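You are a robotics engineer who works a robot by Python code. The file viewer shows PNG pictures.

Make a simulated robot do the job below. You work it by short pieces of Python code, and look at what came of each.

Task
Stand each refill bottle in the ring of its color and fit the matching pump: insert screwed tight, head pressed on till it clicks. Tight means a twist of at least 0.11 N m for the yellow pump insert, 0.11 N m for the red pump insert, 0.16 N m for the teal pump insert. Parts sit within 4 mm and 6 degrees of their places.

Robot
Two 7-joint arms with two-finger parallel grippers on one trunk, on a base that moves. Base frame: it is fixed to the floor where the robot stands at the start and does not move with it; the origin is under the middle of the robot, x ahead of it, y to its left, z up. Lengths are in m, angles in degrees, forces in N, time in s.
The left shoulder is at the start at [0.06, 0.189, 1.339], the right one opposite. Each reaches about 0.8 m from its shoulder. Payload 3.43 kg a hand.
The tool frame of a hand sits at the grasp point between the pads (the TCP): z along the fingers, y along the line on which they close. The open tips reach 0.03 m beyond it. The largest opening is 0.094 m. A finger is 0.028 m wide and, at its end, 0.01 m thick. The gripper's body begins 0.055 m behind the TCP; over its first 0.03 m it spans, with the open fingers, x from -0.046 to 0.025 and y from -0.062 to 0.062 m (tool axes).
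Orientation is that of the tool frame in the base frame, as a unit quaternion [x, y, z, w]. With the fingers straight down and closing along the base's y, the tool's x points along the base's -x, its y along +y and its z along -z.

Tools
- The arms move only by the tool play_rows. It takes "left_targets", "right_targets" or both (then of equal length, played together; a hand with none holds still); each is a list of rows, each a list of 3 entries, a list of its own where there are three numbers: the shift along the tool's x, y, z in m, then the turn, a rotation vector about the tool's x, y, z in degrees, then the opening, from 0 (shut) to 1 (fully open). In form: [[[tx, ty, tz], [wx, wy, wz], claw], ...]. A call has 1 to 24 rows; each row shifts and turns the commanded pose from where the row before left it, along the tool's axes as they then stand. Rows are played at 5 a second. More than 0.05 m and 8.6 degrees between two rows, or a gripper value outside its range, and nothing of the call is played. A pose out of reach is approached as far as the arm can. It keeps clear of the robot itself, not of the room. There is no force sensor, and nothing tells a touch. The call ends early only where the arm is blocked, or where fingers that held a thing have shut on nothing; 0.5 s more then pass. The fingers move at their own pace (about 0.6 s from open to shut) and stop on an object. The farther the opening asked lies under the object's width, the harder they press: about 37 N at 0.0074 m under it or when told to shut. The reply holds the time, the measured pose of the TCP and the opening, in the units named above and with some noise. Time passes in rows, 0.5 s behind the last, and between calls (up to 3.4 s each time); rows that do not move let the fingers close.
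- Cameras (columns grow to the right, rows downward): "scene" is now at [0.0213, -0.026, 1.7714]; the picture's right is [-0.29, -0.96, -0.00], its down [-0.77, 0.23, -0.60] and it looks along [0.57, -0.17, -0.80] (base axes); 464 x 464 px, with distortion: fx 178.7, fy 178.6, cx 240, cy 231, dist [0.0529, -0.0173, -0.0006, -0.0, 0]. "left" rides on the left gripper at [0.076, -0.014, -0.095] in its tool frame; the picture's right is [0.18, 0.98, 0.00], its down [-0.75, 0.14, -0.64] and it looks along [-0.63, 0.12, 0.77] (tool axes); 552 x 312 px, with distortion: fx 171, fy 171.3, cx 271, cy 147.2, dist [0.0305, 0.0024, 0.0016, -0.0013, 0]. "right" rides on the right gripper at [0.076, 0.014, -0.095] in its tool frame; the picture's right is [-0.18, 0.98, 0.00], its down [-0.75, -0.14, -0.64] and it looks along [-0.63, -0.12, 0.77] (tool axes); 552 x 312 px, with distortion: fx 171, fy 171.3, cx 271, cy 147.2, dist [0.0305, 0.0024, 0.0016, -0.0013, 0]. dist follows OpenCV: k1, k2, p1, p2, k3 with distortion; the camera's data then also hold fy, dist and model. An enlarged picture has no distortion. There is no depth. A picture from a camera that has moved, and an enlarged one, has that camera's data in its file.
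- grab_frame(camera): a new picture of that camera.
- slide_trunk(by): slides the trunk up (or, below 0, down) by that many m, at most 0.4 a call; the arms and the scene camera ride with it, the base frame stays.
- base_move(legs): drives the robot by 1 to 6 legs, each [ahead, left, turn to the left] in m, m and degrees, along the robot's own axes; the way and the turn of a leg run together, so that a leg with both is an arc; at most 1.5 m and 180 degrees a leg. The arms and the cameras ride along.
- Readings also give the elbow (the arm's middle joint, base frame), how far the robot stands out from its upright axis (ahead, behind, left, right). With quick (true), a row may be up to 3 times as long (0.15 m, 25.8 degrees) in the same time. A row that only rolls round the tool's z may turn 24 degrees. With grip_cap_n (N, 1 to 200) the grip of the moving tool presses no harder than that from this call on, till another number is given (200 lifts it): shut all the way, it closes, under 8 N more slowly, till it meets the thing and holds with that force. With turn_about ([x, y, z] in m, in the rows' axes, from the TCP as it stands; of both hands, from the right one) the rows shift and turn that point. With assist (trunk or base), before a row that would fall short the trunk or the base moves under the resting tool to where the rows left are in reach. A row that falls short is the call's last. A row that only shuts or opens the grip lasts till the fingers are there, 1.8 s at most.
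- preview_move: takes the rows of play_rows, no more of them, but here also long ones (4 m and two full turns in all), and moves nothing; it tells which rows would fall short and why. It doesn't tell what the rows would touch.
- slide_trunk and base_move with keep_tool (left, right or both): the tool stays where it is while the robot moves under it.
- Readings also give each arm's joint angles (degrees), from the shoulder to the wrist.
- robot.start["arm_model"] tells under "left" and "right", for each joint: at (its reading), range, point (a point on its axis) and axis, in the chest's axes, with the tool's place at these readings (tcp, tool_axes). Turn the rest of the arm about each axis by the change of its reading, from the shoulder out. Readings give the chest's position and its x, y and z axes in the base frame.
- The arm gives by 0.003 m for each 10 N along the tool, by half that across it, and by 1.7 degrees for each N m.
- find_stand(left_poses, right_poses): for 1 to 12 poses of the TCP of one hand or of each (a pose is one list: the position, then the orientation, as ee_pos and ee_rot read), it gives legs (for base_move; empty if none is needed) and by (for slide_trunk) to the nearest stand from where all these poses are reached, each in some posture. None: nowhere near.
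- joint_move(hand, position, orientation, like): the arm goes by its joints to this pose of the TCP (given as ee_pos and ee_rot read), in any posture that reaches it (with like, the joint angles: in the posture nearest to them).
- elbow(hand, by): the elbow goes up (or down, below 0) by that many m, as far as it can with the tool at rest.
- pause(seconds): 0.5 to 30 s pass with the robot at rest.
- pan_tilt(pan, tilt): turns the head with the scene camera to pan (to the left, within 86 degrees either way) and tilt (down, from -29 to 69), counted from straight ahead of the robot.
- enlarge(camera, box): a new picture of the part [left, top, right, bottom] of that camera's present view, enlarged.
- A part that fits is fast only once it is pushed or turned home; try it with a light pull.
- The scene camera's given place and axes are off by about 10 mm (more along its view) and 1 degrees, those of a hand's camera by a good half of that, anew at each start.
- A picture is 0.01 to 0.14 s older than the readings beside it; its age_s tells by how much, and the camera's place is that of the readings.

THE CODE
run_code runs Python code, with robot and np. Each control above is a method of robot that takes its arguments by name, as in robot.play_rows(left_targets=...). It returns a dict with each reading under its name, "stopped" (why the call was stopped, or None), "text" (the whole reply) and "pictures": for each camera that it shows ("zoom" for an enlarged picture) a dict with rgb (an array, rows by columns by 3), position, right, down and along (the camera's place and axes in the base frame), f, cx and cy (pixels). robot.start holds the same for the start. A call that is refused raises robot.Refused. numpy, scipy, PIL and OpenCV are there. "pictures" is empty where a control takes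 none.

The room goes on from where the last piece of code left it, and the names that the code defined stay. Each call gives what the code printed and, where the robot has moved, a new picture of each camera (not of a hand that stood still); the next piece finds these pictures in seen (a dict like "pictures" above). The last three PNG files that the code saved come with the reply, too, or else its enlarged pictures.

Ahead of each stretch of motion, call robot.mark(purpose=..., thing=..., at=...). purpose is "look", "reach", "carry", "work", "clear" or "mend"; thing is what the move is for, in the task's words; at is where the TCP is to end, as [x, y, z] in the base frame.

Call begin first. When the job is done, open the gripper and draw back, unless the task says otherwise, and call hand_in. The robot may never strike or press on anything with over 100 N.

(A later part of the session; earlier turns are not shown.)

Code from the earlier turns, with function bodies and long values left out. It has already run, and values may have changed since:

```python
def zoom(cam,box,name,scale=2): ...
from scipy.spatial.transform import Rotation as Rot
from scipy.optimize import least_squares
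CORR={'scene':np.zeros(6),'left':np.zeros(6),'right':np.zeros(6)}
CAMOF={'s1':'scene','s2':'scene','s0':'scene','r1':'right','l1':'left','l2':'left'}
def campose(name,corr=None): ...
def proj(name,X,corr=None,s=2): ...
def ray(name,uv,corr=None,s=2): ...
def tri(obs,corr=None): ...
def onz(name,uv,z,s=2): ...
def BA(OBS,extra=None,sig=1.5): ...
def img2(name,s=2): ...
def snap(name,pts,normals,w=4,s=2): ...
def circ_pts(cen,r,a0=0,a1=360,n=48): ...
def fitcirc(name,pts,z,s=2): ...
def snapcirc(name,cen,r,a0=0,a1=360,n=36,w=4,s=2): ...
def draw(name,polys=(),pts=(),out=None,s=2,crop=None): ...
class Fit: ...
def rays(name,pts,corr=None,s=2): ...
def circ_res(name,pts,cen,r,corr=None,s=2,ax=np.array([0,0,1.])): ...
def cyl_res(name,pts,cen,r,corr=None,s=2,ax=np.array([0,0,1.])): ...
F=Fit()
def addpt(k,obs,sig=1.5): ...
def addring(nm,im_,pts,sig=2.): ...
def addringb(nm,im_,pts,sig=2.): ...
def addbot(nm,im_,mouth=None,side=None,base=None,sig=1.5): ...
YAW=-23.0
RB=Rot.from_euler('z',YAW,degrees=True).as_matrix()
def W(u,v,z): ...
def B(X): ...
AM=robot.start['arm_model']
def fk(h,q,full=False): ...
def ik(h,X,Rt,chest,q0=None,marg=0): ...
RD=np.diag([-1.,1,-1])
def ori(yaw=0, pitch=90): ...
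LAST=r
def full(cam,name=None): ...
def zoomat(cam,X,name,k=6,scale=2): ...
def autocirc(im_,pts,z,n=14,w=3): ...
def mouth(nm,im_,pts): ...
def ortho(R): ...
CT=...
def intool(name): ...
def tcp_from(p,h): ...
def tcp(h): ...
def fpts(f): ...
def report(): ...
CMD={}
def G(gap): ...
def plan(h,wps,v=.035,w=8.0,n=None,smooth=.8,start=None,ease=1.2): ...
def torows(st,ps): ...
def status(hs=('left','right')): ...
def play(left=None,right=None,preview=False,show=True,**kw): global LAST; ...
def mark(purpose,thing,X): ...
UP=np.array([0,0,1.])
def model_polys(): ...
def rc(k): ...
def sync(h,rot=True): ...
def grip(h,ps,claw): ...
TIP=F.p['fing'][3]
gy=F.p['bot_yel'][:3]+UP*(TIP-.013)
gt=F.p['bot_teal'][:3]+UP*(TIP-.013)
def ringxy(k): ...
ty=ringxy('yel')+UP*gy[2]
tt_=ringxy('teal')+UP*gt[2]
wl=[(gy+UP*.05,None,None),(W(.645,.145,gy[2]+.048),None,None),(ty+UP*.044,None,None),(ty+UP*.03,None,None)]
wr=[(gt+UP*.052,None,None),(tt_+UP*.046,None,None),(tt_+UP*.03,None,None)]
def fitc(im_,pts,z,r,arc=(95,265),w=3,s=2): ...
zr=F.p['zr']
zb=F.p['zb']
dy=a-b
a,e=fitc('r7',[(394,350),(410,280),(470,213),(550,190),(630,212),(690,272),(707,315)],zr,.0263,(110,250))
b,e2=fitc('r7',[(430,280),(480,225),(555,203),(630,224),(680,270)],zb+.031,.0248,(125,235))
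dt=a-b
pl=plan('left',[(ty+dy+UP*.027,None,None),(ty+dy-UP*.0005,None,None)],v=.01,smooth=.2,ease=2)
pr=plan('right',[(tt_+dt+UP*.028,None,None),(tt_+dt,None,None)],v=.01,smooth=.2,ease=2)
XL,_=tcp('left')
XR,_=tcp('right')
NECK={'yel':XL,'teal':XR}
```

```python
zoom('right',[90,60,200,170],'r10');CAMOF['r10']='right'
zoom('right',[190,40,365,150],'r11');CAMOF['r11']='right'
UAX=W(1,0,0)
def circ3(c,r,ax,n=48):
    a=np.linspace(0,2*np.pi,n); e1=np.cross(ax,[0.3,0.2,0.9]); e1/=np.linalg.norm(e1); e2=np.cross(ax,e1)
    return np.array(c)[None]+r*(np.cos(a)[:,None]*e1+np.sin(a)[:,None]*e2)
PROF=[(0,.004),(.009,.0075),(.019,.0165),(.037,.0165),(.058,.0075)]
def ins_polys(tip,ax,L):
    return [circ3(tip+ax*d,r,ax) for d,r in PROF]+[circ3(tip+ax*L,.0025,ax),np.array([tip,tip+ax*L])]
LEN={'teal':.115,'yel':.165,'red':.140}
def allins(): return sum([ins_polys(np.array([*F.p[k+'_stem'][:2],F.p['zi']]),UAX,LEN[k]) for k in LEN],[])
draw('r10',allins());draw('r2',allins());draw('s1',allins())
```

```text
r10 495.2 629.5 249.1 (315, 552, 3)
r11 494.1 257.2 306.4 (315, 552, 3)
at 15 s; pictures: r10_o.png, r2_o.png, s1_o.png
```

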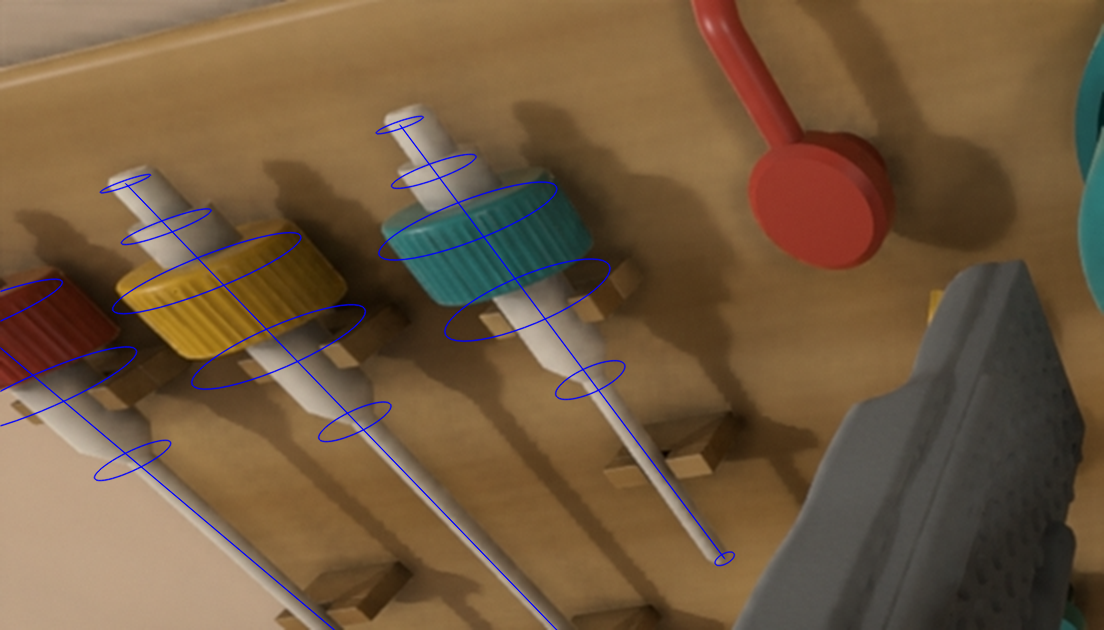

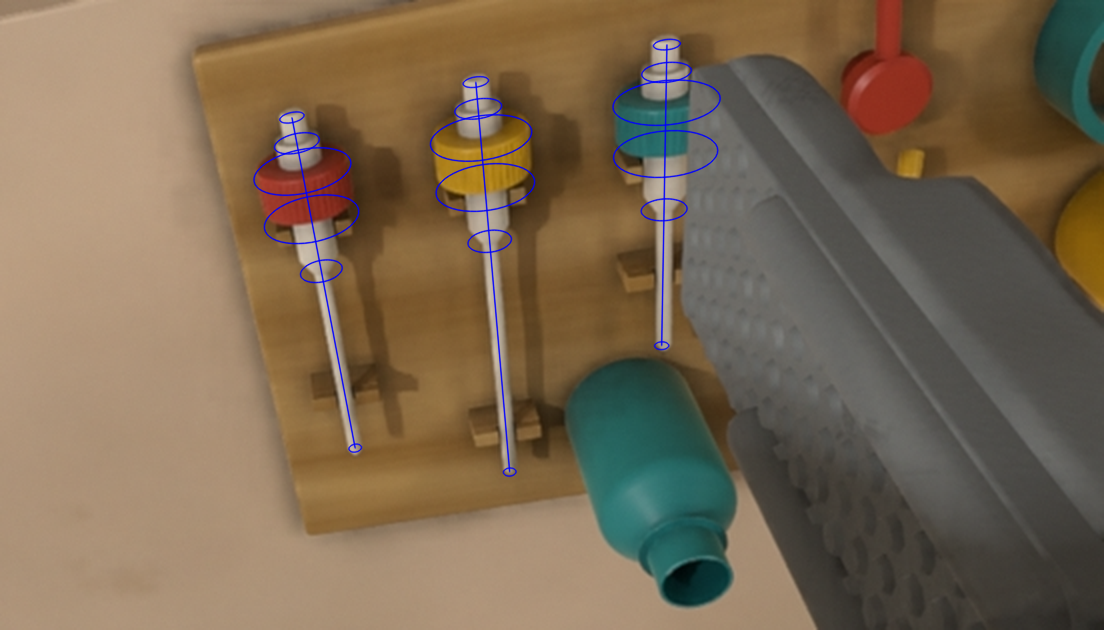

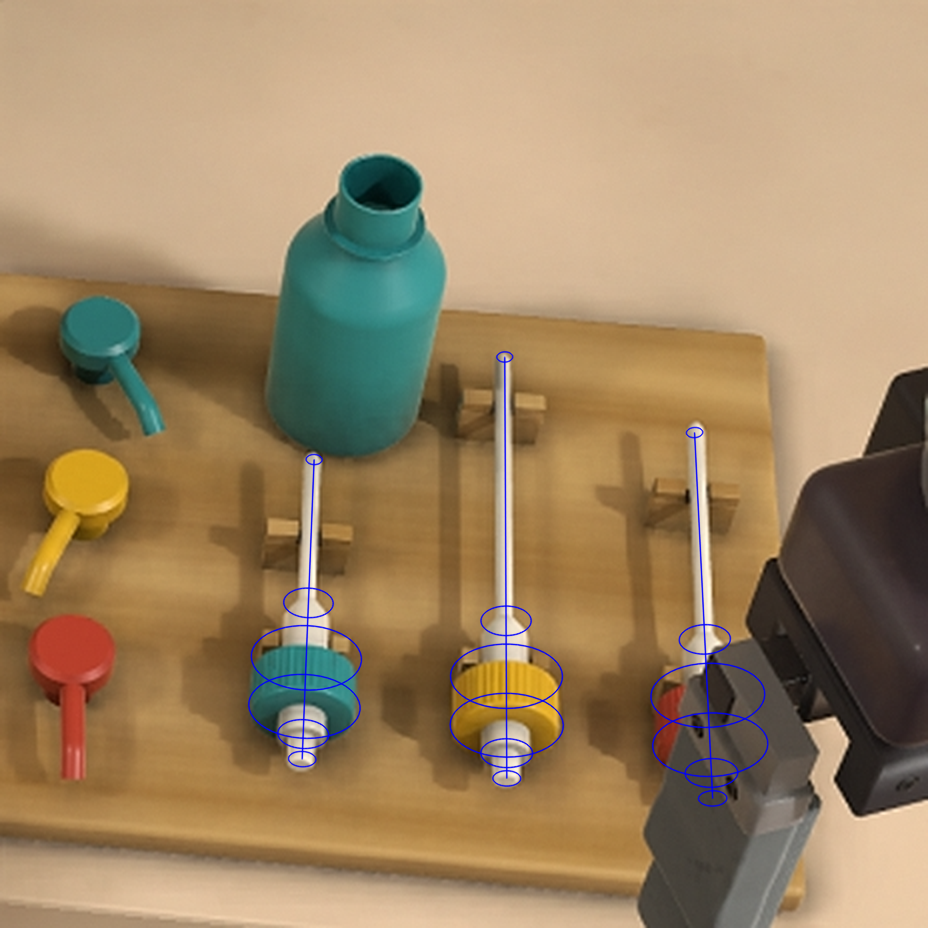

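```python
PROF=[(0,.0035),(.009,.007),(.018,.0157),(.032,.0157),(.054,.007)]
sync('left');sync('right')
gr=F.p['bot_red'][:3]+UP*(TIP-.013)
XL=CMD['left'][0];XR=CMD['right'][0]
pl=plan('left',[(XL+UP*.035,ori(),None),(gr+UP*.05,None,None),(gr,None,G(.044))],v=.025,smooth=.45,ease=2)
pr=plan('right',[(XR+UP*.035,ori(),None),(W(.595,0.0,1.06),ori(0,70),None),(W(.562,-.0867,.985),ori(0,30),G(.048))],v=.03,smooth=.5,ease=2)
print(len(pl),len(pr))
r=play(pl,pr,preview=True)
if 'every row is in reach' in r['text']:
    mark('reach','red refill bottle',gr); play(pl,pr)
    zoom('left',[190,45,365,165],'l12');CAMOF['l12']='left'; draw('l12',model_polys(),out='l12')
    zoomat('right',W(.6,-.12,.944),'r12',3); draw('r12',allins())
```

```text
11 11
right hand would fall short: row 5, 6, 7, 8, 9, 11 (row 5: joint 3 at its end (1 is at the shoulder); short by 0.007 m and 2.0 degrees; another posture of the arm reaches the last pose; with assist the robot looks for a place from which the rows are in reach)
at 15 s; pictures: scene
```

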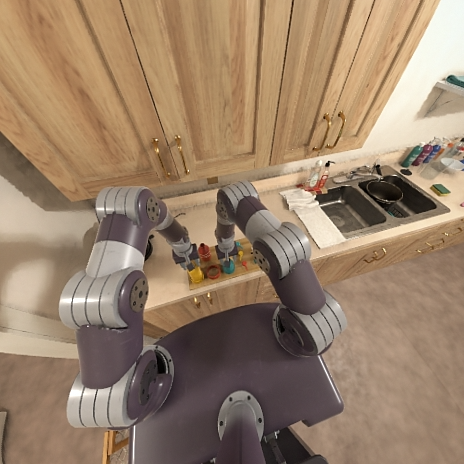

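```python
CH=(np.array(LAST['chest position']),ortho(np.array(LAST['chest axes']).T))
def iktrace(h,ps,q=None):
    q=np.array(LAST[h+'_joint angles'] if q is None else q)
    for p in ps:
        q,e=ik(h,p[0],p[1],CH,q); print(B(p[0]),np.round(q),round(e,1))
    return q
iktrace('right',pr)
for w_,v_ in ((8,.03),(5,.02),(3.5,.015)):
    p2=plan('right',[(XR+UP*.035,ori(),None),(W(.595,0.0,1.06),ori(0,70),None),(W(.562,-.0867,.985),ori(0,30),G(.048))],v=v_,w=w_,smooth=.5,ease=2)
    print(len(p2)); play(None,p2,preview=True)
p2=plan('right',[(XR+UP*.035,ori(),None),(W(.60,-.05,1.03),ori(0,75),None),(W(.562,-.0867,.985),ori(0,30),G(.048))],v=.03,smooth=.5,ease=2)
print(len(p2)); play(None,p2,preview=True)
```

```text
[0.6174 0.0683 1.0485] [-17.  50.  25.  89.  -0.  16.  16.] 0.0
[0.6167 0.0661 1.065 ] [-16.  47.  25.  92.  -1.  16.  16.] 0.0
[0.6112 0.0493 1.0717] [-15.  41.  31.  95. -10.   8.  24.] 0.0
[0.6024 0.0226 1.0655] [-12.  42.  28. 106.  14. -10.  -3.] 0.0
[ 0.5941 -0.0018  1.0563] [ -8.  42.  34. 109.   6. -26.   2.] 0.0
[ 0.5872 -0.0204  1.0423] [ -5.  44.  40. 109.   3. -42.   1.] 0.0
[ 0.5806 -0.0377  1.0273] [ -1.  48.  45. 106.   0. -57.   0.] 0.0
[ 0.574  -0.0551  1.0123] [  4.  54.  50. 101.  -4. -71.  -2.] 0.0
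[ 0.5676 -0.072   0.9977] [ 11.  61.  54.  95.  -9. -82.  -6.] 0.0
[ 0.5634 -0.0831  0.9882] [ 16.  66.  55.  90. -14. -88.  -8.] 0.0
[ 0.562  -0.0867  0.985 ] [ 18.  68.  55.  88. -16. -90.  -9.] 0.0
11
right hand would fall short: row 5, 6, 7, 8, 9, 11 (row 5: joint 3 at its end (1 is at the shoulder); short by 0.007 m and 2.0 degrees; another posture of the arm reaches the last pose; with assist the robot looks for a place from which the rows are in reach)
16
right hand would fall short: row 7, 9, 10, 11, 12, 13, 14, 15 (row 7: joint 3 at its end (1 is at the shoulder); short by 0.005 m and 1.0 degrees; another posture of the arm reaches the last pose; with assist the robot looks for a place from which the rows are in reach)
22
right hand would fall short: row 10, 12, 13, 14, 15, 16, 17, 18, 19, 20, 21 (row 10: joint 3 at its end (1 is at the shoulder); short by 0.009 m and 3.0 degrees; another posture of the arm reaches the last pose; with assist the robot looks for a place from which the rows are in reach)
14
every row is in reach
at 15 s; pictures: scene
```

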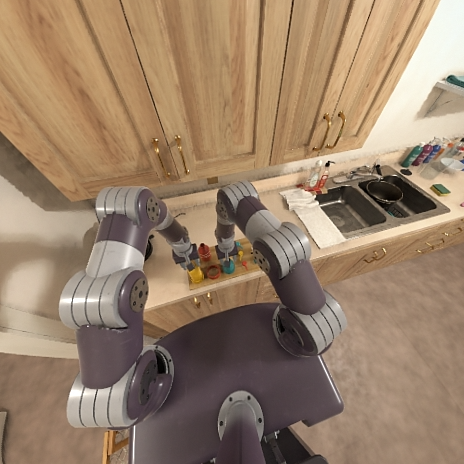

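```python
wr=[(XR+UP*.035,ori(),None),(W(.615,0.0,1.07),ori(0,88),None),(W(.606,-.04,1.055),ori(0,80),None),(W(.595,-.055,1.035),ori(0,65),None),(W(.562,-.0867,.985),ori(0,30),G(.048))]
pr=plan('right',wr,v=.03,smooth=.5,ease=2)
r=play(None,plan('right',wr+[(W(.565,-.0867,.948),ori(0,0),None),(W(.593,-.0867,.9445),None,None)],v=.03,smooth=.5,ease=2),preview=True); print(r.keys())
r2=play(pl,pr,preview=True)
if 'every row is in reach' in r['text'] and 'every row is in reach' in r2['text']:
    mark('reach','red refill bottle and teal pump insert',gr); play(pl,pr)
    zoom('left',[190,45,365,165],'l12');CAMOF['l12']='left'; draw('l12',model_polys(),out='l12')
    zoomat('right',W(.6,-.12,.944),'r12',3); draw('r12',allins())
```

```text
every row is in reach
dict_keys(['stopped', 'text', 'every row is in reach', 'pictures'])
every row is in reach
t 18.6 chest [0.2288, 0.0662, 1.3911]
left tcp [0.7269 0.1712 1.0686] err mm [ 2.  -3.   1.2] deg [-0.25 -0.34  0.18] gap 0.0445 q [-18.5, 70.9, -1.3, 71.9, 0.2, 38.0, 19.0]
right tcp [ 0.5621 -0.0864  0.9849] err mm [ 0.1  0.3 -0.1] deg [-0.14  0.15  0.09] gap 0.0474 q [17.6, 47.0, 90.9, 59.1, -16.1, -76.3, -5.6]
l12 451.9 258.7 267.4 (315, 552, 3)
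r12 521.8 408.6 329.5 (315, 552, 3)
at 19 s; pictures: scene, right, left, l12.png, r12.png, r12_o.png
```

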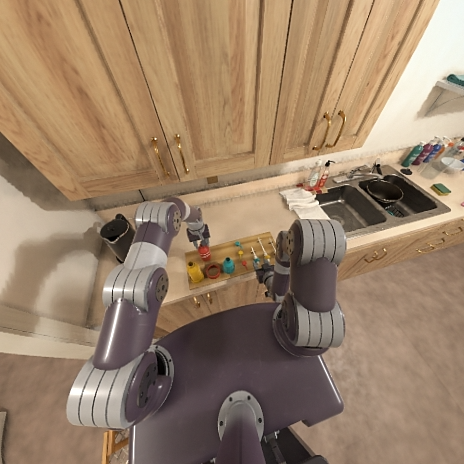

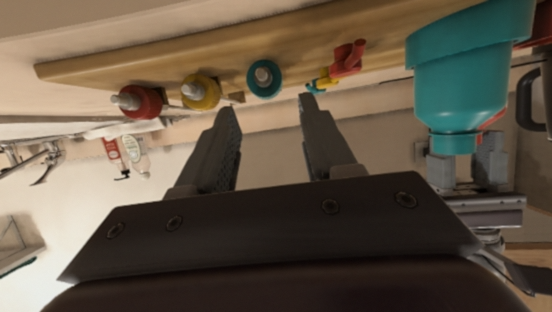

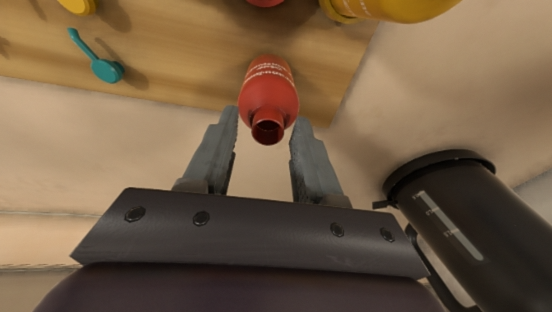

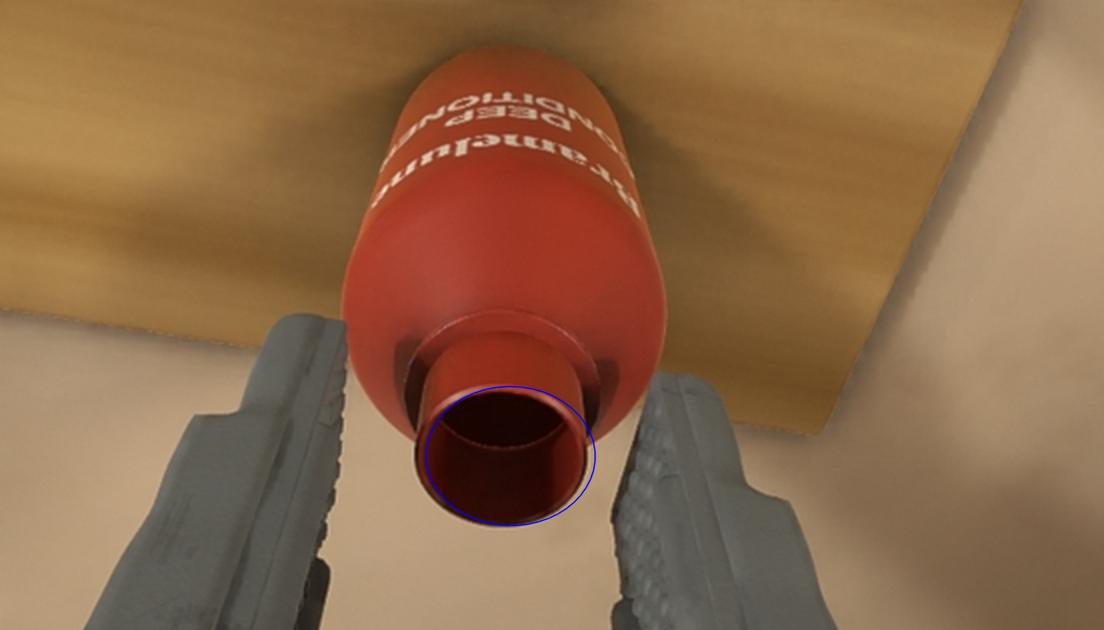

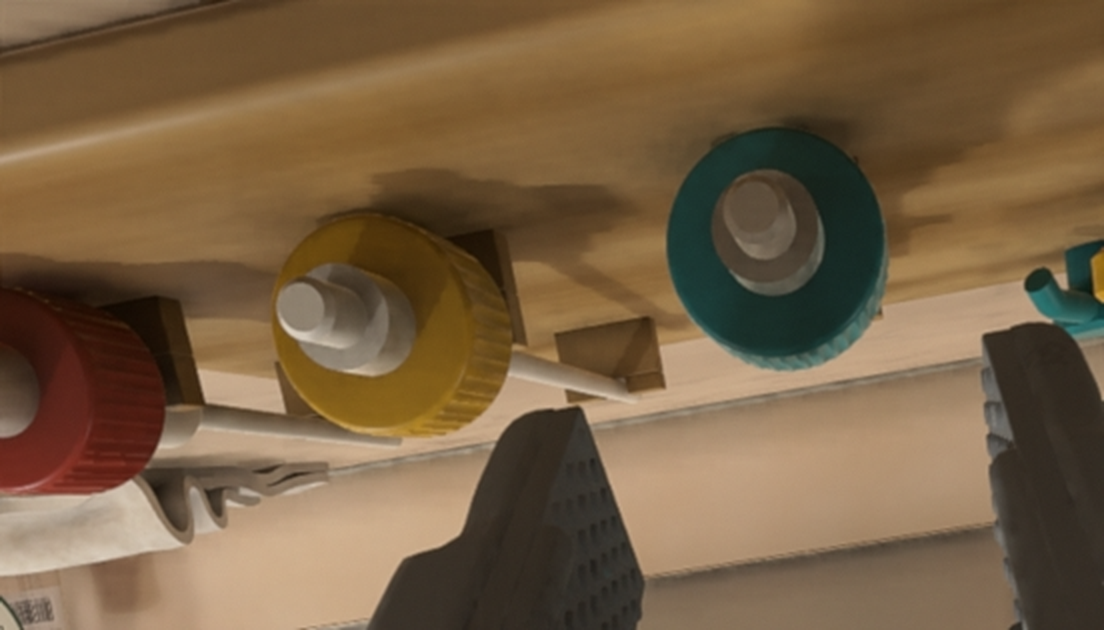

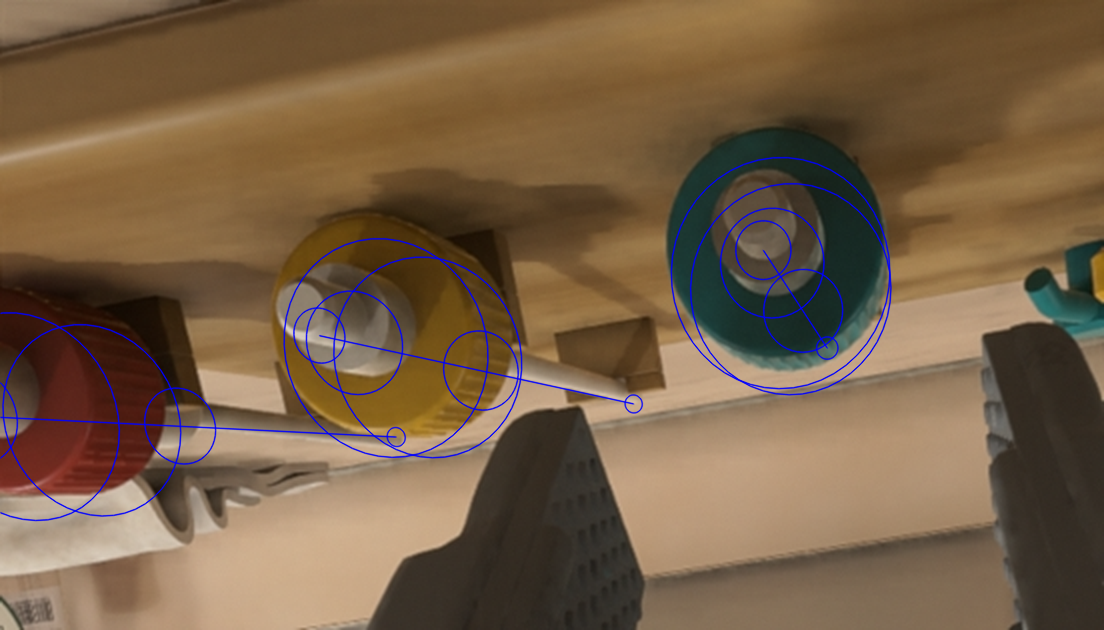

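```python
F.terms=[t for t in F.terms if t[0]!='lev']; F.p.pop('zi'); F.p['zi']=.944; F.add('zi',lambda p:(p['zi']-.944)/.01)
addpt('teal_stem',{'r12':(751,205),'r10':(401,113),'r9':(537,141)},2)
addpt('yel_stem',{'r12':(300,306),'r10':(126,175),'r9':(343,184)},2)
addpt('red_stem',{'r9':(165,222)},2)
addpt('teal_end',{'r10':(717,557),'r9':(742,470)},2)
addpt('yel_end',{'r12':(633,396),'r9':(672,579)},2)
addpt('red_end',{'r9':(496,563)},2)
addbot('red','l12',mouth('red','l12',[(415,456),(588,458),(501,386),(501,527)]),[(397,125),(352,255),(621,120),(657,255)],sig=2.5)
F.solve(False); CORR.update({k:F.p[k] for k in CORR}); report()
def axis(k):
    a=F.p[k+'_end']-F.p[k+'_stem']; return a/np.linalg.norm(a)
def allins(): return sum([ins_polys(F.p[k+'_stem'],axis(k),np.linalg.norm(F.p[k+'_end']-F.p[k+'_stem'])) for k in LEN],[])
for k in LEN: print(k,np.degrees(B(axis(k)))[1:],np.linalg.norm(F.p[k+'_end']-F.p[k+'_stem']))
zoom('right',[100,50,300,135],'r13');CAMOF['r13']='right'; draw('r13',allins(),out='r13');draw('r10',allins())
zoom('right',[280,25,390,105],'r14');CAMOF['r14']='right'
```

```text
scene [-0.0008  0.013   0.0091  0.009  -0.0129 -0.0076]
left [ 0.0047 -0.0021  0.0046  0.0048 -0.0019  0.0093]
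right [ 0.0009  0.0027  0.0122 -0.0087  0.0108  0.0067]
fing [ 0.0137 -0.013   0.0471  0.0284  0.0284]
zb 0.9234
zr 0.9479
zi 0.944
zh 0.9431
rm 0.0122
teal_stem [ 0.5879 -0.0869  0.9382]
yel_stem [ 0.588  -0.1467  0.9396]
red_stem [ 0.5886 -0.2069  0.9377]
teal_end [ 0.7015 -0.0864  0.9427]
yel_end [ 0.7519 -0.1462  0.9404]
red_end [ 0.7276 -0.2066  0.9429]
red_head [ 0.6187 -0.0165  0.9433]
yel_head [ 0.6844 -0.016   0.9433]
teal_mouth [ 0.7428 -0.0966  1.0256]
b_far_r [ 0.7872 -0.2351  0.9226]
ring_teal [0.6204 0.0689] [0.0313]
ring_red [0.6201 0.1519] [0.0352]
ring_yel [0.6201 0.237 ] [0.0332]
bot_teal [ 0.7428 -0.0965] [1.0261 0.0248]
bot_yel [0.6914 0.0849] [1.0759 0.027 ]
bot_red [0.7249 0.1735] [1.0516 0.029 ]
teal_head [ 0.75   -0.016   0.9428]
{'pr_s': 1.34, 'pr_l': 1.07, 'pr_r': 1.5, 'teal_stem_s1r1l2': 1.38, 'teal_end_s1r1l2': 1.04, 'red_end_s1r1l2': 1.01, 'red_head_s1r1s2': 1.25, 'ringb_yell3': 1.28, 'bot_tealsl4': 1.9, 'bot_tealbl4': 1.22, 'bot_tealbr1': 2.1, 'bot_yelms2': 1.37, 'bot_yelss2': 1.46, 'bot_redms2': 1.16, 'bot_redss2': 1.37, 'bot_redsl1': 1.95, 'teal_stem_s5r2l6': 1.01, 'yel_stem_s5r2l6': 1.22, 'red_stem_s5r2l6': 1.02, 'bot_yelml5': 1.04, 'bot_tealmr2': 1.29, 'bot_tealms5': 1.14, 'bot_yelsl8': 1.63, 'bot_tealmr5': 1.5, 'bot_tealsr5': 1.21, 'yel_head_s7l8': 1.06, 'teal_stem_r12r10r9': 2.06, 'yel_stem_r12r10r9': 1.91, 'red_stem_r9': 1.79, 'yel_end_r12r9': 1.25, 'red_end_r9': 1.36, 'bot_redml12': 1.13}
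teal [0.2563 2.2727] 0.11364487643622445
yel [0.1934 0.2917] 0.1639131431876472
red [0.1415 2.1268] 0.1390967589439602
r13 485.6 469.5 311.0 (315, 552, 3)
r14 682.1 23.7 480.5 (315, 552, 3)
at 19 s; pictures: r13.png, r10_o.png, r14.png
```

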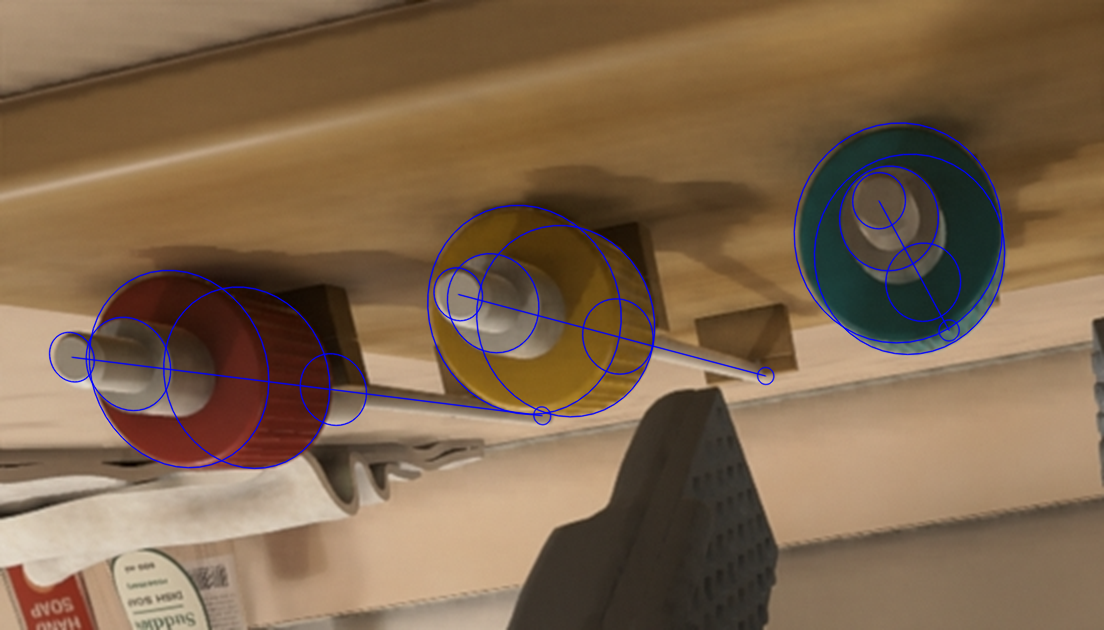

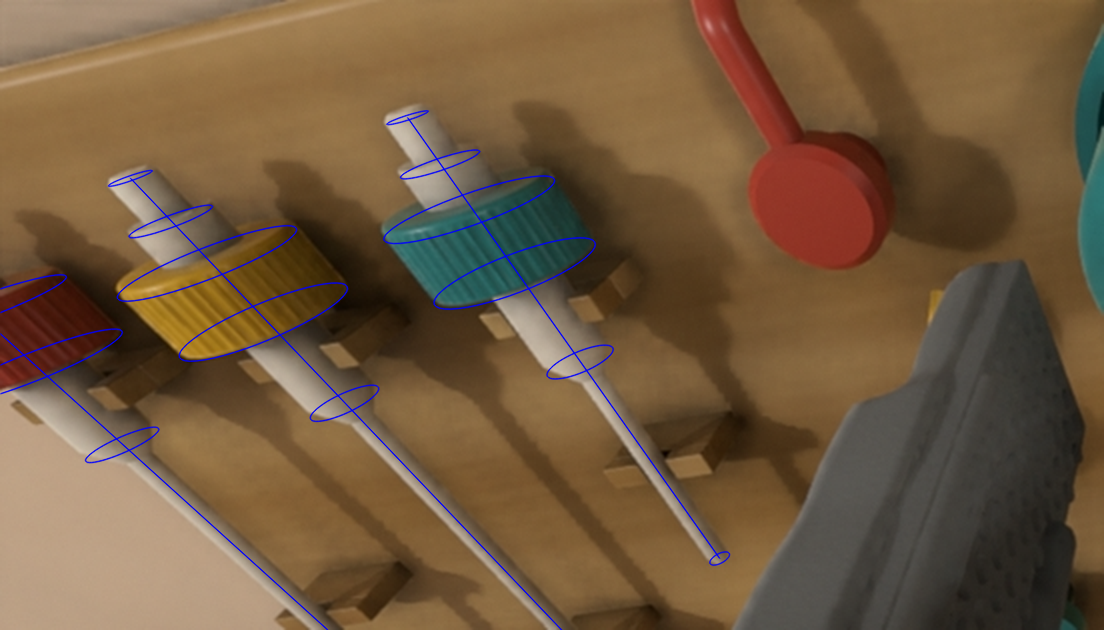

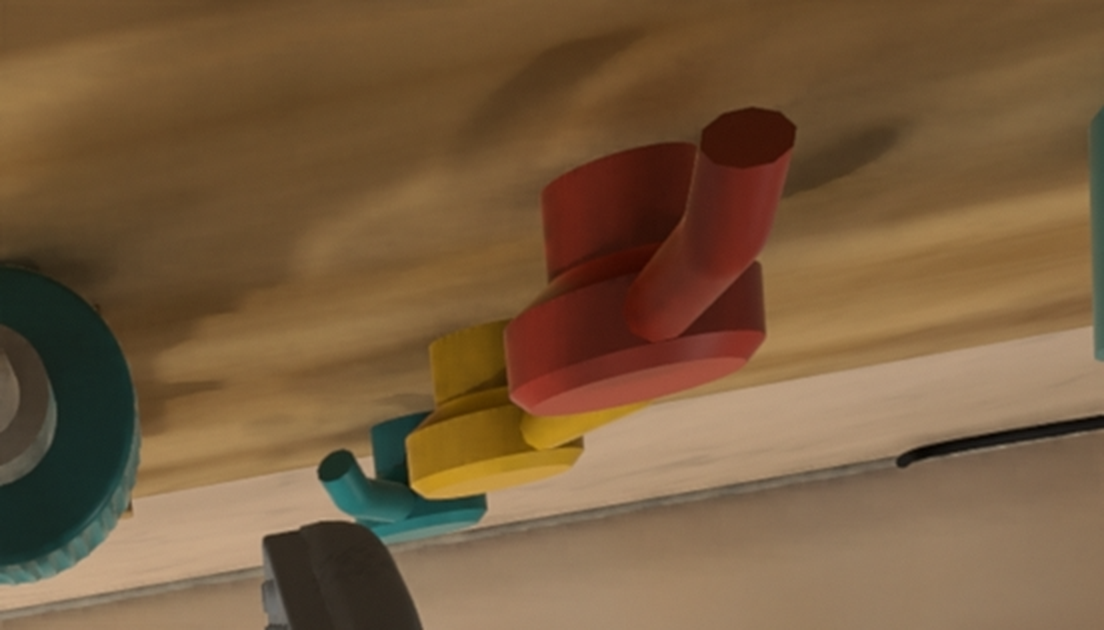

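```python
TIP=.029; zr=F.p['zr']; zb=F.p['zb']
sync('left')
gr=W(.7252,.1727,1.0675)
mark('reach','red refill bottle',gr)
play(grip('left',[[gr,ori(),G(.036)]],0),None,grip_cap_n=30)
X0,_=tcp('left')
tr=ringxy('red')+UP*gr[2]
mark('carry','red refill bottle',tr)
play(plan('left',[(gr+UP*.044,None,None),(tr+UP*.042,None,None),(tr+UP*.03,None,None)],v=.025,smooth=.4,ease=2),None)
X1,_=tcp('left')
zoom('left',[190,25,345,115],'l13');CAMOF['l13']='left'; draw('l13',[circ_pts(*rc('red'))],out='l13')
zoomat('right',W(.62,.152,.96),'r15',3)
```

```text
t 19.6 chest [0.2289, 0.0661, 1.3911]
left tcp [0.7248 0.1738 1.0673] err mm [-0.4  1.1 -0.2] deg [ 0.07  0.4  -0.25] gap 0.0231 q [-18.4, 71.2, -1.3, 71.6, 0.1, 38.7, 18.6]
t 21.9 chest [0.2287, 0.0662, 1.3911]
left tcp [0.6183 0.1517 1.0971] err mm [-1.8 -0.2 -0.4] deg [ 0.1   0.26 -0.12] gap 0.0231 q [-25.9, 52.0, 7.8, 97.3, 0.4, 23.1, 26.0]
l13 607.5 287.5 428.0 (315, 552, 3)
r15 524.5 -268.2 438.6 (315, 552, 3)
at 22 s; pictures: scene, left, l13.png, r15.png
```

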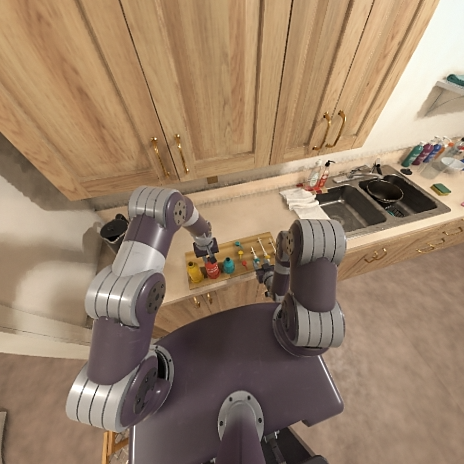

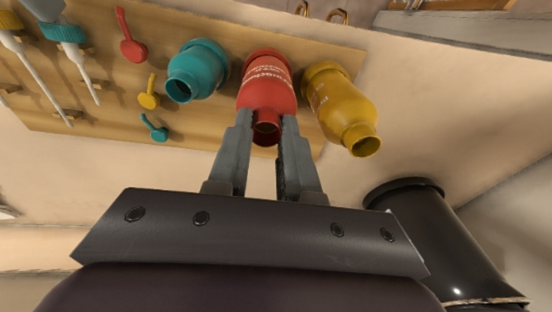

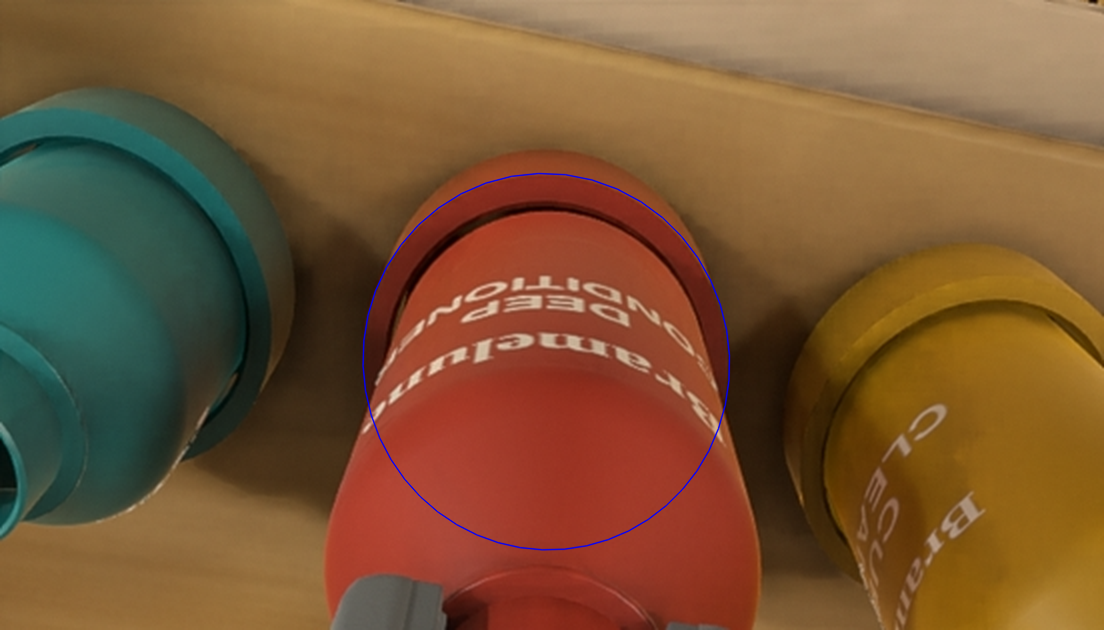

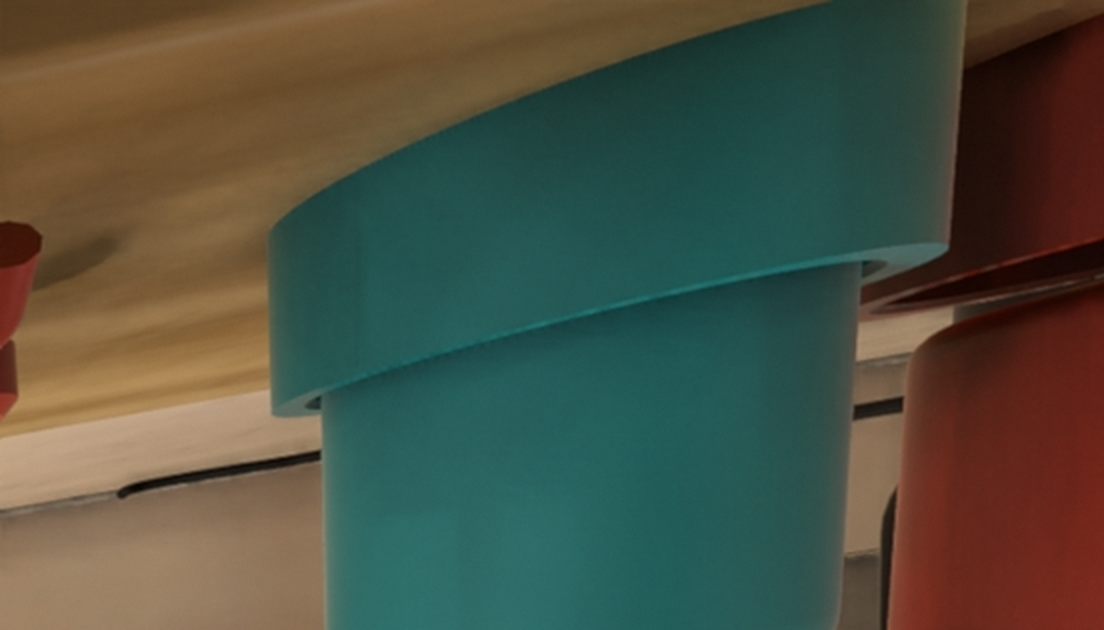

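```python
b,e2=fitc('l13',[(425,272),(470,232),(548,211),(620,228),(675,275)],zb+.0318,.029,(125,235),w=2.5)
dr=ringxy('red')-b; dr[2]=0; print(B(b),e2,B(dr)); dr+=W(.0006,0,0)
play(plan('left',[(tr+dr+UP*.028,None,None),(tr+dr,None,None)],v=.01,smooth=.2,ease=2),None)
XL,_=tcp('left'); NECK['red']=XL
assert XL[2]<1.0695
mark('clear','red refill bottle',tr+UP*.035)
play(grip('left',[],G(.05)),None)
zoom('left',[150,45,400,175],'l14');CAMOF['l14']='left'
def tilt(az,t,roll=0):
    # fingers down, then leaned by t degrees toward azimuth az; roll = turn about the vertical (left +)
    return RB@(Rot.from_euler('z',az,degrees=True)*Rot.from_euler('y',-t,degrees=True)*Rot.from_euler('z',roll-az,degrees=True)).as_matrix()@RD
sync('left');sync('right');XL=CMD['left'][0]
HOLD={'teal':W(.606,.0688,.974)}
wl=[(XL+UP*.035,ori(),None),(W(.565,.125,1.085),tilt(-36,30),None),(W(.548,.0688,.985),ori(0,10),G(.064)),(HOLD['teal'],None,G(.062))]
pl=plan('left',wl,v=.025,smooth=.5,ease=2)
wr=[(W(.555,-.0868,.946),ori(0,1),G(.046)),(W(.572,-.0868,.9415),ori(0,0),None)]
pr=plan('right',wr,v=.015,smooth=.5,ease=2,n=12)
iktrace('left',pl); print(len(pl)); r=play(pl,pr,preview=True)
```

```text
[0.6182 0.1524 0.9552] 0.24630891310384342 [ 0.0019 -0.0004  0.    ]
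t 23.6 chest [0.2268, 0.0654, 1.3897]
left tcp [0.6192 0.1525 1.0676] err mm [-3.4  1.   0.1] deg [-0.09 -0.04 -0.27] gap 0.0231 q [-25.7, 56.1, 8.8, 94.5, 0.2, 20.5, 25.8]
t 24.3 chest [0.2283, 0.0664, 1.3905]
left tcp [0.6215 0.153  1.0673] err mm [-1.   1.4 -0.2] deg [ 0.16  0.49 -0.37] gap 0.0505 q [-25.6, 56.4, 8.6, 94.1, 0.2, 21.3, 25.7]
l14 384.0 266.6 239.7 (315, 552, 3)
[0.6215 0.1529 1.073 ] [-26.  56.   8.  94.  -0.  22.  26.] 0.0
[0.6209 0.1526 1.0886] [-26.  54.   8.  96.   0.  22.  26.] 0.0
[0.6134 0.149  1.0988] [-26.  50.  10. 101.   2.  15.  25.] 0.0
[0.599  0.1418 1.0954] [-28.  37.  32.  96.  21.   4.   8.] 0.0
[0.584  0.1344 1.0908] [-30.  37.  31. 104.  -9. -12.  39.] 0.0
[0.5701 0.1269 1.0853] [-32.  36.  37. 107.  -2. -27.  35.] 0.0
[0.5635 0.1192 1.0746] [-37.  38.  40. 106.   9. -39.  29.] 0.0
[0.5609 0.1115 1.061 ] [-43.  43.  42. 104.  20. -48.  24.] 0.0
[0.5586 0.1038 1.0472] [-49.  49.  43.  99.  31. -56.  22.] 0.0
[0.5562 0.096  1.0334] [-55.  56.  42.  94.  41. -63.  19.] 0.0
[0.5539 0.0883 1.0196] [-60.  64.  41.  87.  50. -69.  16.] 0.0
[0.5515 0.0805 1.0058] [-64.  72.  39.  79.  59. -74.  13.] 0.0
[0.5503 0.0731 0.9924] [-67.  82.  35.  71.  65. -79.   8.] 0.0
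[0.5612 0.0691 0.9831] [-66.  88.  32.  65.  66. -82.   4.] 0.0
[0.5843 0.0688 0.9781] [-62.  90.  30.  62.  63. -81.   2.] 0.0
[0.6006 0.0688 0.975 ] [-60.  91.  29.  60.  60. -80.   0.] 0.0
[0.606  0.0688 0.974 ] [-59.  92.  29.  60.  60. -80.  -0.] 0.0
17
left hand would fall short: row 7, 8, 9, 10, 11, 12, 13, 14 (row 7: joint 3, 5 at its end (1 is at the shoulder); short by 0.015 m and 8.0 degrees; the last pose is in reach with the trunk moved by -0.1 m; with assist the robot looks for a place from which the rows are in reach)
at 24 s; pictures: scene, left, l14.png
```

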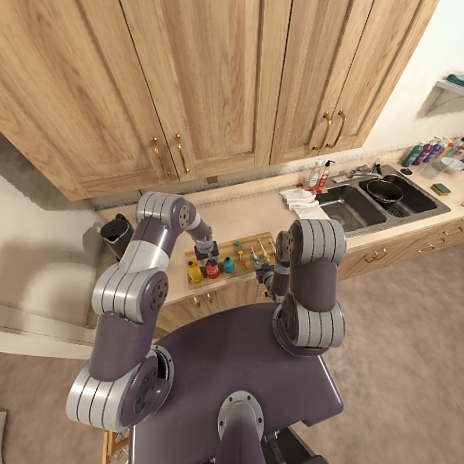

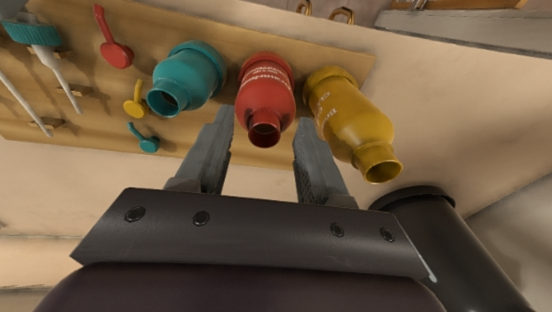

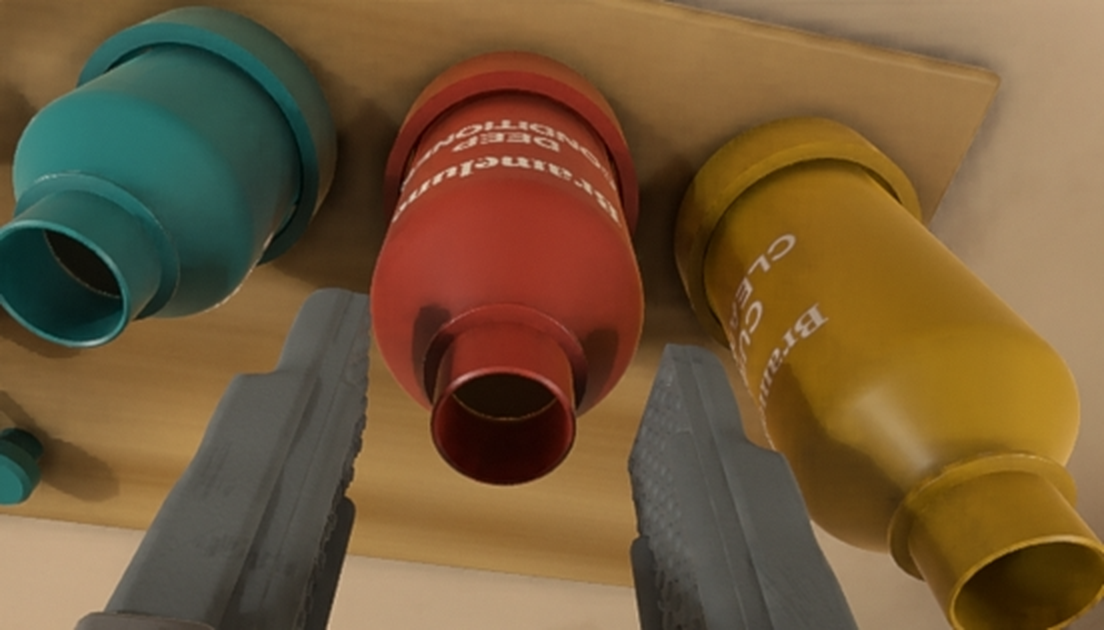

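```python
CH=(np.array(LAST['chest position']),ortho(np.array(LAST['chest axes']).T))
def azim(h,X):
    s=B(CH[0]+CH[1]@np.array(AM[h]['point'][1])); d=B(X)-s; return np.degrees(np.arctan2(d[1],d[0]))
def inplane(h,X,t,roll=0,claw=None): return (X,tilt(azim(h,X),t,roll),claw)
wl=[(XL+UP*.035,ori(),None),inplane('left',W(.597,.148,1.098),16),inplane('left',W(.574,.14,1.085),32),inplane('left',W(.558,.132,1.065),46),(W(.548,.0688,.985),ori(0,10),G(.064)),(HOLD['teal'],None,G(.062))]
pl=plan('left',wl,v=.025,smooth=.5,ease=2)
iktrace('left',pl); print(len(pl)); r=play(pl,pr,preview=True)
def ok(r): return 'every row is in reach' in r['text']
if ok(r):
    mark('reach','teal refill bottle and teal pump insert',HOLD['teal']); play(pl,pr)
    zoomat('scene',W(.6,0,.96),'s10',6)
```

```text
[0.6215 0.1529 1.0724] [-26.  56.   8.  94.   0.  22.  26.] 0.0
[0.6211 0.1529 1.0867] [-26.  54.   8.  95.   0.  23.  26.] 0.0
[0.6163 0.1519 1.0996] [-26.  50.   9. 100.   0.  17.  26.] 0.0
[0.6049 0.1496 1.0993] [-27.  46.  13. 107.   2.   4.  25.] 0.0
[0.5929 0.1465 1.0954] [-28.  43.  18. 112.  -1. -12.  30.] 0.0
[0.5815 0.1426 1.0891] [-30.  43.  22. 116.  -0. -27.  31.] 0.0
[0.571  0.1384 1.0806] [-31.  44.  28. 117.  -0. -43.  32.] 0.0
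[0.5621 0.1335 1.0695] [-33.  48.  33. 115.   1. -58.  33.] 0.0
[0.5572 0.1255 1.057 ] [-38.  52.  35. 112.   8. -68.  32.] 0.0
[0.5553 0.1151 1.0436] [-46.  58.  36. 107.  21. -72.  30.] 0.0
[0.5537 0.1045 1.0302] [-53.  64.  35. 101.  34. -74.  27.] 0.0
[0.552  0.094  1.0168] [-59.  71.  33.  94.  46. -76.  23.] 0.0
[0.5503 0.0834 1.0035] [-64.  78.  30.  86.  56. -78.  17.] 0.0
[0.5503 0.0735 0.9906] [-67.  86.  26.  77.  65. -81.  10.] 0.0
[0.564  0.0691 0.9823] [-66.  91.  23.  72.  66. -82.   6.] 0.0
[0.5866 0.0688 0.9777] [-62.  93.  22.  69.  62. -82.   3.] 0.0
[0.6012 0.0688 0.9749] [-60.  94.  21.  68.  60. -81.   2.] 0.0
[0.606  0.0688 0.974 ] [-59.  94.  20.  67.  59. -81.   1.] 0.0
18
left hand would fall short: row 13, 14 (row 13: the arm would meet the robot's body; short by 0.012 m and 5.0 degrees; the last pose is in reach with the trunk moved by -0.1 m; with assist the robot looks for a place from which the rows are in reach)
at 24 s; pictures: scene
```

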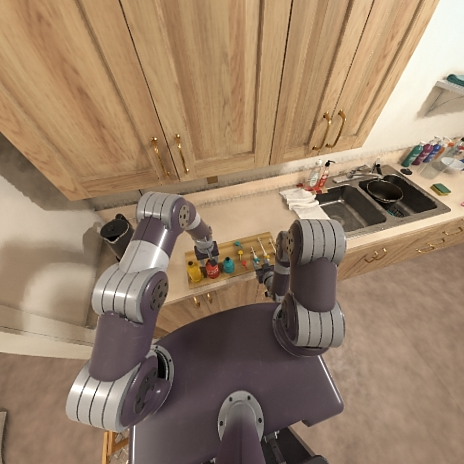

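```python
def holdpose(c,z,yaw,pitch,short=.014):
    R=ori(yaw,pitch); return np.array([c[0],c[1],z])-R[:,2]*short,R
ct=W(.6195,.0685,0)
for yaw,pitch in ((-8,15),(-10,18),(0,18),(-10,10)):
    Xh,Rh=holdpose(ct,.972,yaw,pitch)
    wl=[(XL+UP*.035,ori(),None),inplane('left',W(.597,.14,1.098),16),inplane('left',W(.578,.122,1.085),32),inplane('left',W(.565,.105,1.065),44),(Xh-Rh[:,2]*.045+UP*.028,ori(yaw,pitch+4),G(.062)),(Xh,Rh,G(.06))]
    pl=plan('left',wl,v=.025,smooth=.5,ease=2)
    print(yaw,pitch,len(pl)); r=play(pl,pr,preview=True)
```

```text
-8 15 17
every row is in reach
-10 18 17
every row is in reach
0 18 17
every row is in reach
-10 10 17
every row is in reach
at 24 s; pictures: scene
```

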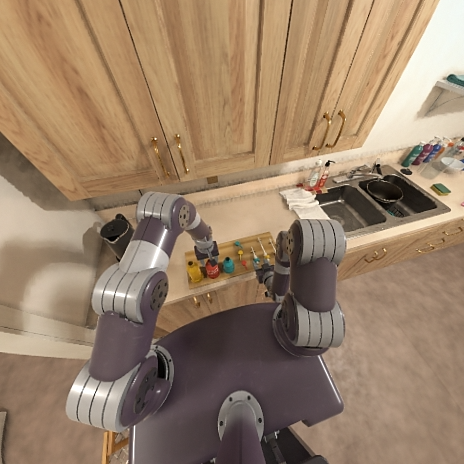

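```python
def boxpts(x,y,z,d=.006):
    g=np.stack(np.meshgrid(*[np.linspace(a,b,max(2,int(np.ceil((b-a)/d))+1)) for a,b in(x,y,z)],indexing='ij'),-1)
    m=np.ones(g.shape[:3],bool); m[1:-1,1:-1,1:-1]=False; return g[m]
def handpts(h,claw):
    g=claw*.047; P=[]
    for s in(1,-1):
        for x,y,z in(((-.014,.014),(g,g+.01),(.008,.03)),((-.014,.014),(g,g+.016),(-.06,.008))): P.append(boxpts(x,y,z,.005)*[1,s,1])
    P.append(boxpts((-.046,.03),(-.056,.056),(-.125,-.055),.012)); c=CT[h][0]
    P.append(boxpts((c[0]-.016,c[0]+.024),(c[1]-.02,c[1]+.02),(c[2]-.03,c[2]+.02),.012)); P.append(boxpts((-.04,.04),(-.04,.04),(-.25,-.125),.02))
    return np.concatenate(P)
zb=F.p['zb']; MOUTH={k:F.p['bot_'+k][2] for k in LEN}; BR={k:F.p['bot_'+k][3] for k in LEN}
OB={}
for k in LEN:
    c=ringxy(k)[:2]; OB['ring_'+k]=(c,F.p['ring_'+k][2],F.p['zr']); OB['body_'+k]=(c,BR[k],MOUTH[k]-.028); OB['neck_'+k]=(c,.0155,MOUTH[k])
    OB['head_'+k]=(F.p[k+'_head'][:2],.013,zb+.02); OB['ins_'+k]=((F.p[k+'_stem']+UAX*.025)[:2],.017,zb+.032)
def clearance(h,ps,mingap=0,held=None,skip=()):
    best={}; seq=[CMD[h]]+list(ps)
    for i,(a,b) in enumerate(zip(seq,seq[1:])):
        for f in(.5,1):
            X=a[0]*(1-f)+b[0]*f; R=ortho(a[1]*(1-f)+b[1]*f); P=handpts(h,max(b[2],G(mingap)))
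            if held is not None: P=np.concatenate([P,held])
            P=P@R.T+X; D={}
            for k,(c,r_,top) in OB.items():
                if k in skip: continue
                dr_=np.linalg.norm(P[:,:2]-c,axis=1)-r_; dz=P[:,2]-top; D[k]=(dr_,dz)
            u=P@UAX; D['counter']=(.545-u,P[:,2]-(zb-.008)); D['board']=(.566-u,P[:,2]-zb)
            for k,(a_,b_) in D.items():
                d=np.where((a_>0)&(b_>0),np.hypot(a_,b_),np.maximum(a_,b_)).min()
                if d<best.get(k,(1,))[0]: best[k]=(d,i+1)
    print(h,'clear mm',{k:(round(float(v[0]*1000),1),v[1]) for k,v in best.items() if v[0]<.02}); return min(v[0] for v in best.values())
Xh,Rh=holdpose(ct,.972,-8,13); HOLD['teal']=(Xh,Rh)
wl=[(XL+UP*.035,ori(),None),inplane('left',W(.597,.14,1.098),16),inplane('left',W(.576,.122,1.085),32),inplane('left',W(.562,.103,1.065),44),(Xh-Rh[:,2]*.045+UP*.022,ori(-8,17),G(.063)),(Xh,Rh,G(.061))]
pl=plan('left',wl,v=.025,smooth=.5,ease=2)
c1=clearance('left',pl);c2=clearance('right',pr)
r=play(pl,pr,preview=True)
if ok(r) and min(c1,c2)>.003:
    mark('reach','teal refill bottle and teal pump insert',Xh); play(pl,pr)
    zoomat('scene',W(.6,0,.96),'s10',6)
```

```text
left clear mm {'ring_teal': (6.9, 17), 'body_teal': (5.2, 17), 'neck_teal': (14.5, 17), 'ring_red': (11.8, 17), 'body_red': (7.1, 16), 'neck_red': (3.3, 7)}
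right clear mm {'ins_teal': (8.4, 12), 'ins_yel': (12.1, 12), 'counter': (12.1, 12), 'board': (4.1, 12)}
every row is in reach
STOPPED time_s: 28.3
left_ee_pos: [0.5635, -0.1618, 0.9949]
left_ee_rot: [0.208, 0.765, -0.162, 0.587]
left_finger_gap: 0.0624
left_joint angles: [-58.8, 79.9, 34.3, 75.0, 50.3, -80.8, 7.6]
left_elbow: [0.3951, -0.0705, 1.3216]
right_ee_pos: [0.4938, -0.3041, 0.9388]
right_ee_rot: [0.14, 0.692, -0.142, 0.694]
right_finger_gap: 0.0474
right_joint angles: [19.7, 96.0, 70.4, 26.5, -20.7, -102.3, -4.7]
right_elbow: [0.3242, -0.2401, 1.2097]
left joints allow a turn about the tool's z of: [180.0, -10.0]
right joints allow a turn about the tool's z of: [180.0, -60.0]
trunk travel left (down, up): [-0.962, 0.028]
robot x, y, heading: [0.2281, 0.0684, -23.7]
stands out: [0.438, 0.256, 0.277, 0.309]
chest position: [0.2273, 0.0655, 1.3892]
chest axes: [[0.9166, -0.3997, -0.0008], [0.3997, 0.9166, 0.0013], [0.0002, -0.0016, 1.0]]
head pan, tilt: [-16.9, 53.2]
stopped in row 16 (right hand): the arm was blocked; the commanded pose is now the measured one
left tcp [0.5822 0.0718 0.9943] err mm [-23.7   1.4  19.1] deg [0.16 2.01 0.4 ] gap 0.0624 q [-58.8, 79.9, 34.3, 75.0, 50.3, -80.8, 7.6]
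right tcp [ 0.5728 -0.0869  0.9407] err mm [ 0.8 -0.1 -0.8] deg [-0.17 -0.18 -0.18] gap 0.0474 q [19.7, 96.0, 70.4, 26.5, -20.7, -102.3, -4.7]
Traceback (most recent call last):
  File "code30", line 38, in <module>
    mark('reach','teal refill bottle and teal pump insert',Xh); play(pl,pr)
                                                                ~~~~^^^^^^^
  File "code14", line 54, in play
    if r['stopped']: print('STOPPED',r['text']); status(ps); raise RuntimeError('stopped')
                                                             ^^^^^^^^^^^^^^^^^^^^^^^^^^^^^
RuntimeError: stopped
at 28 s; pictures: scene, right, left
```

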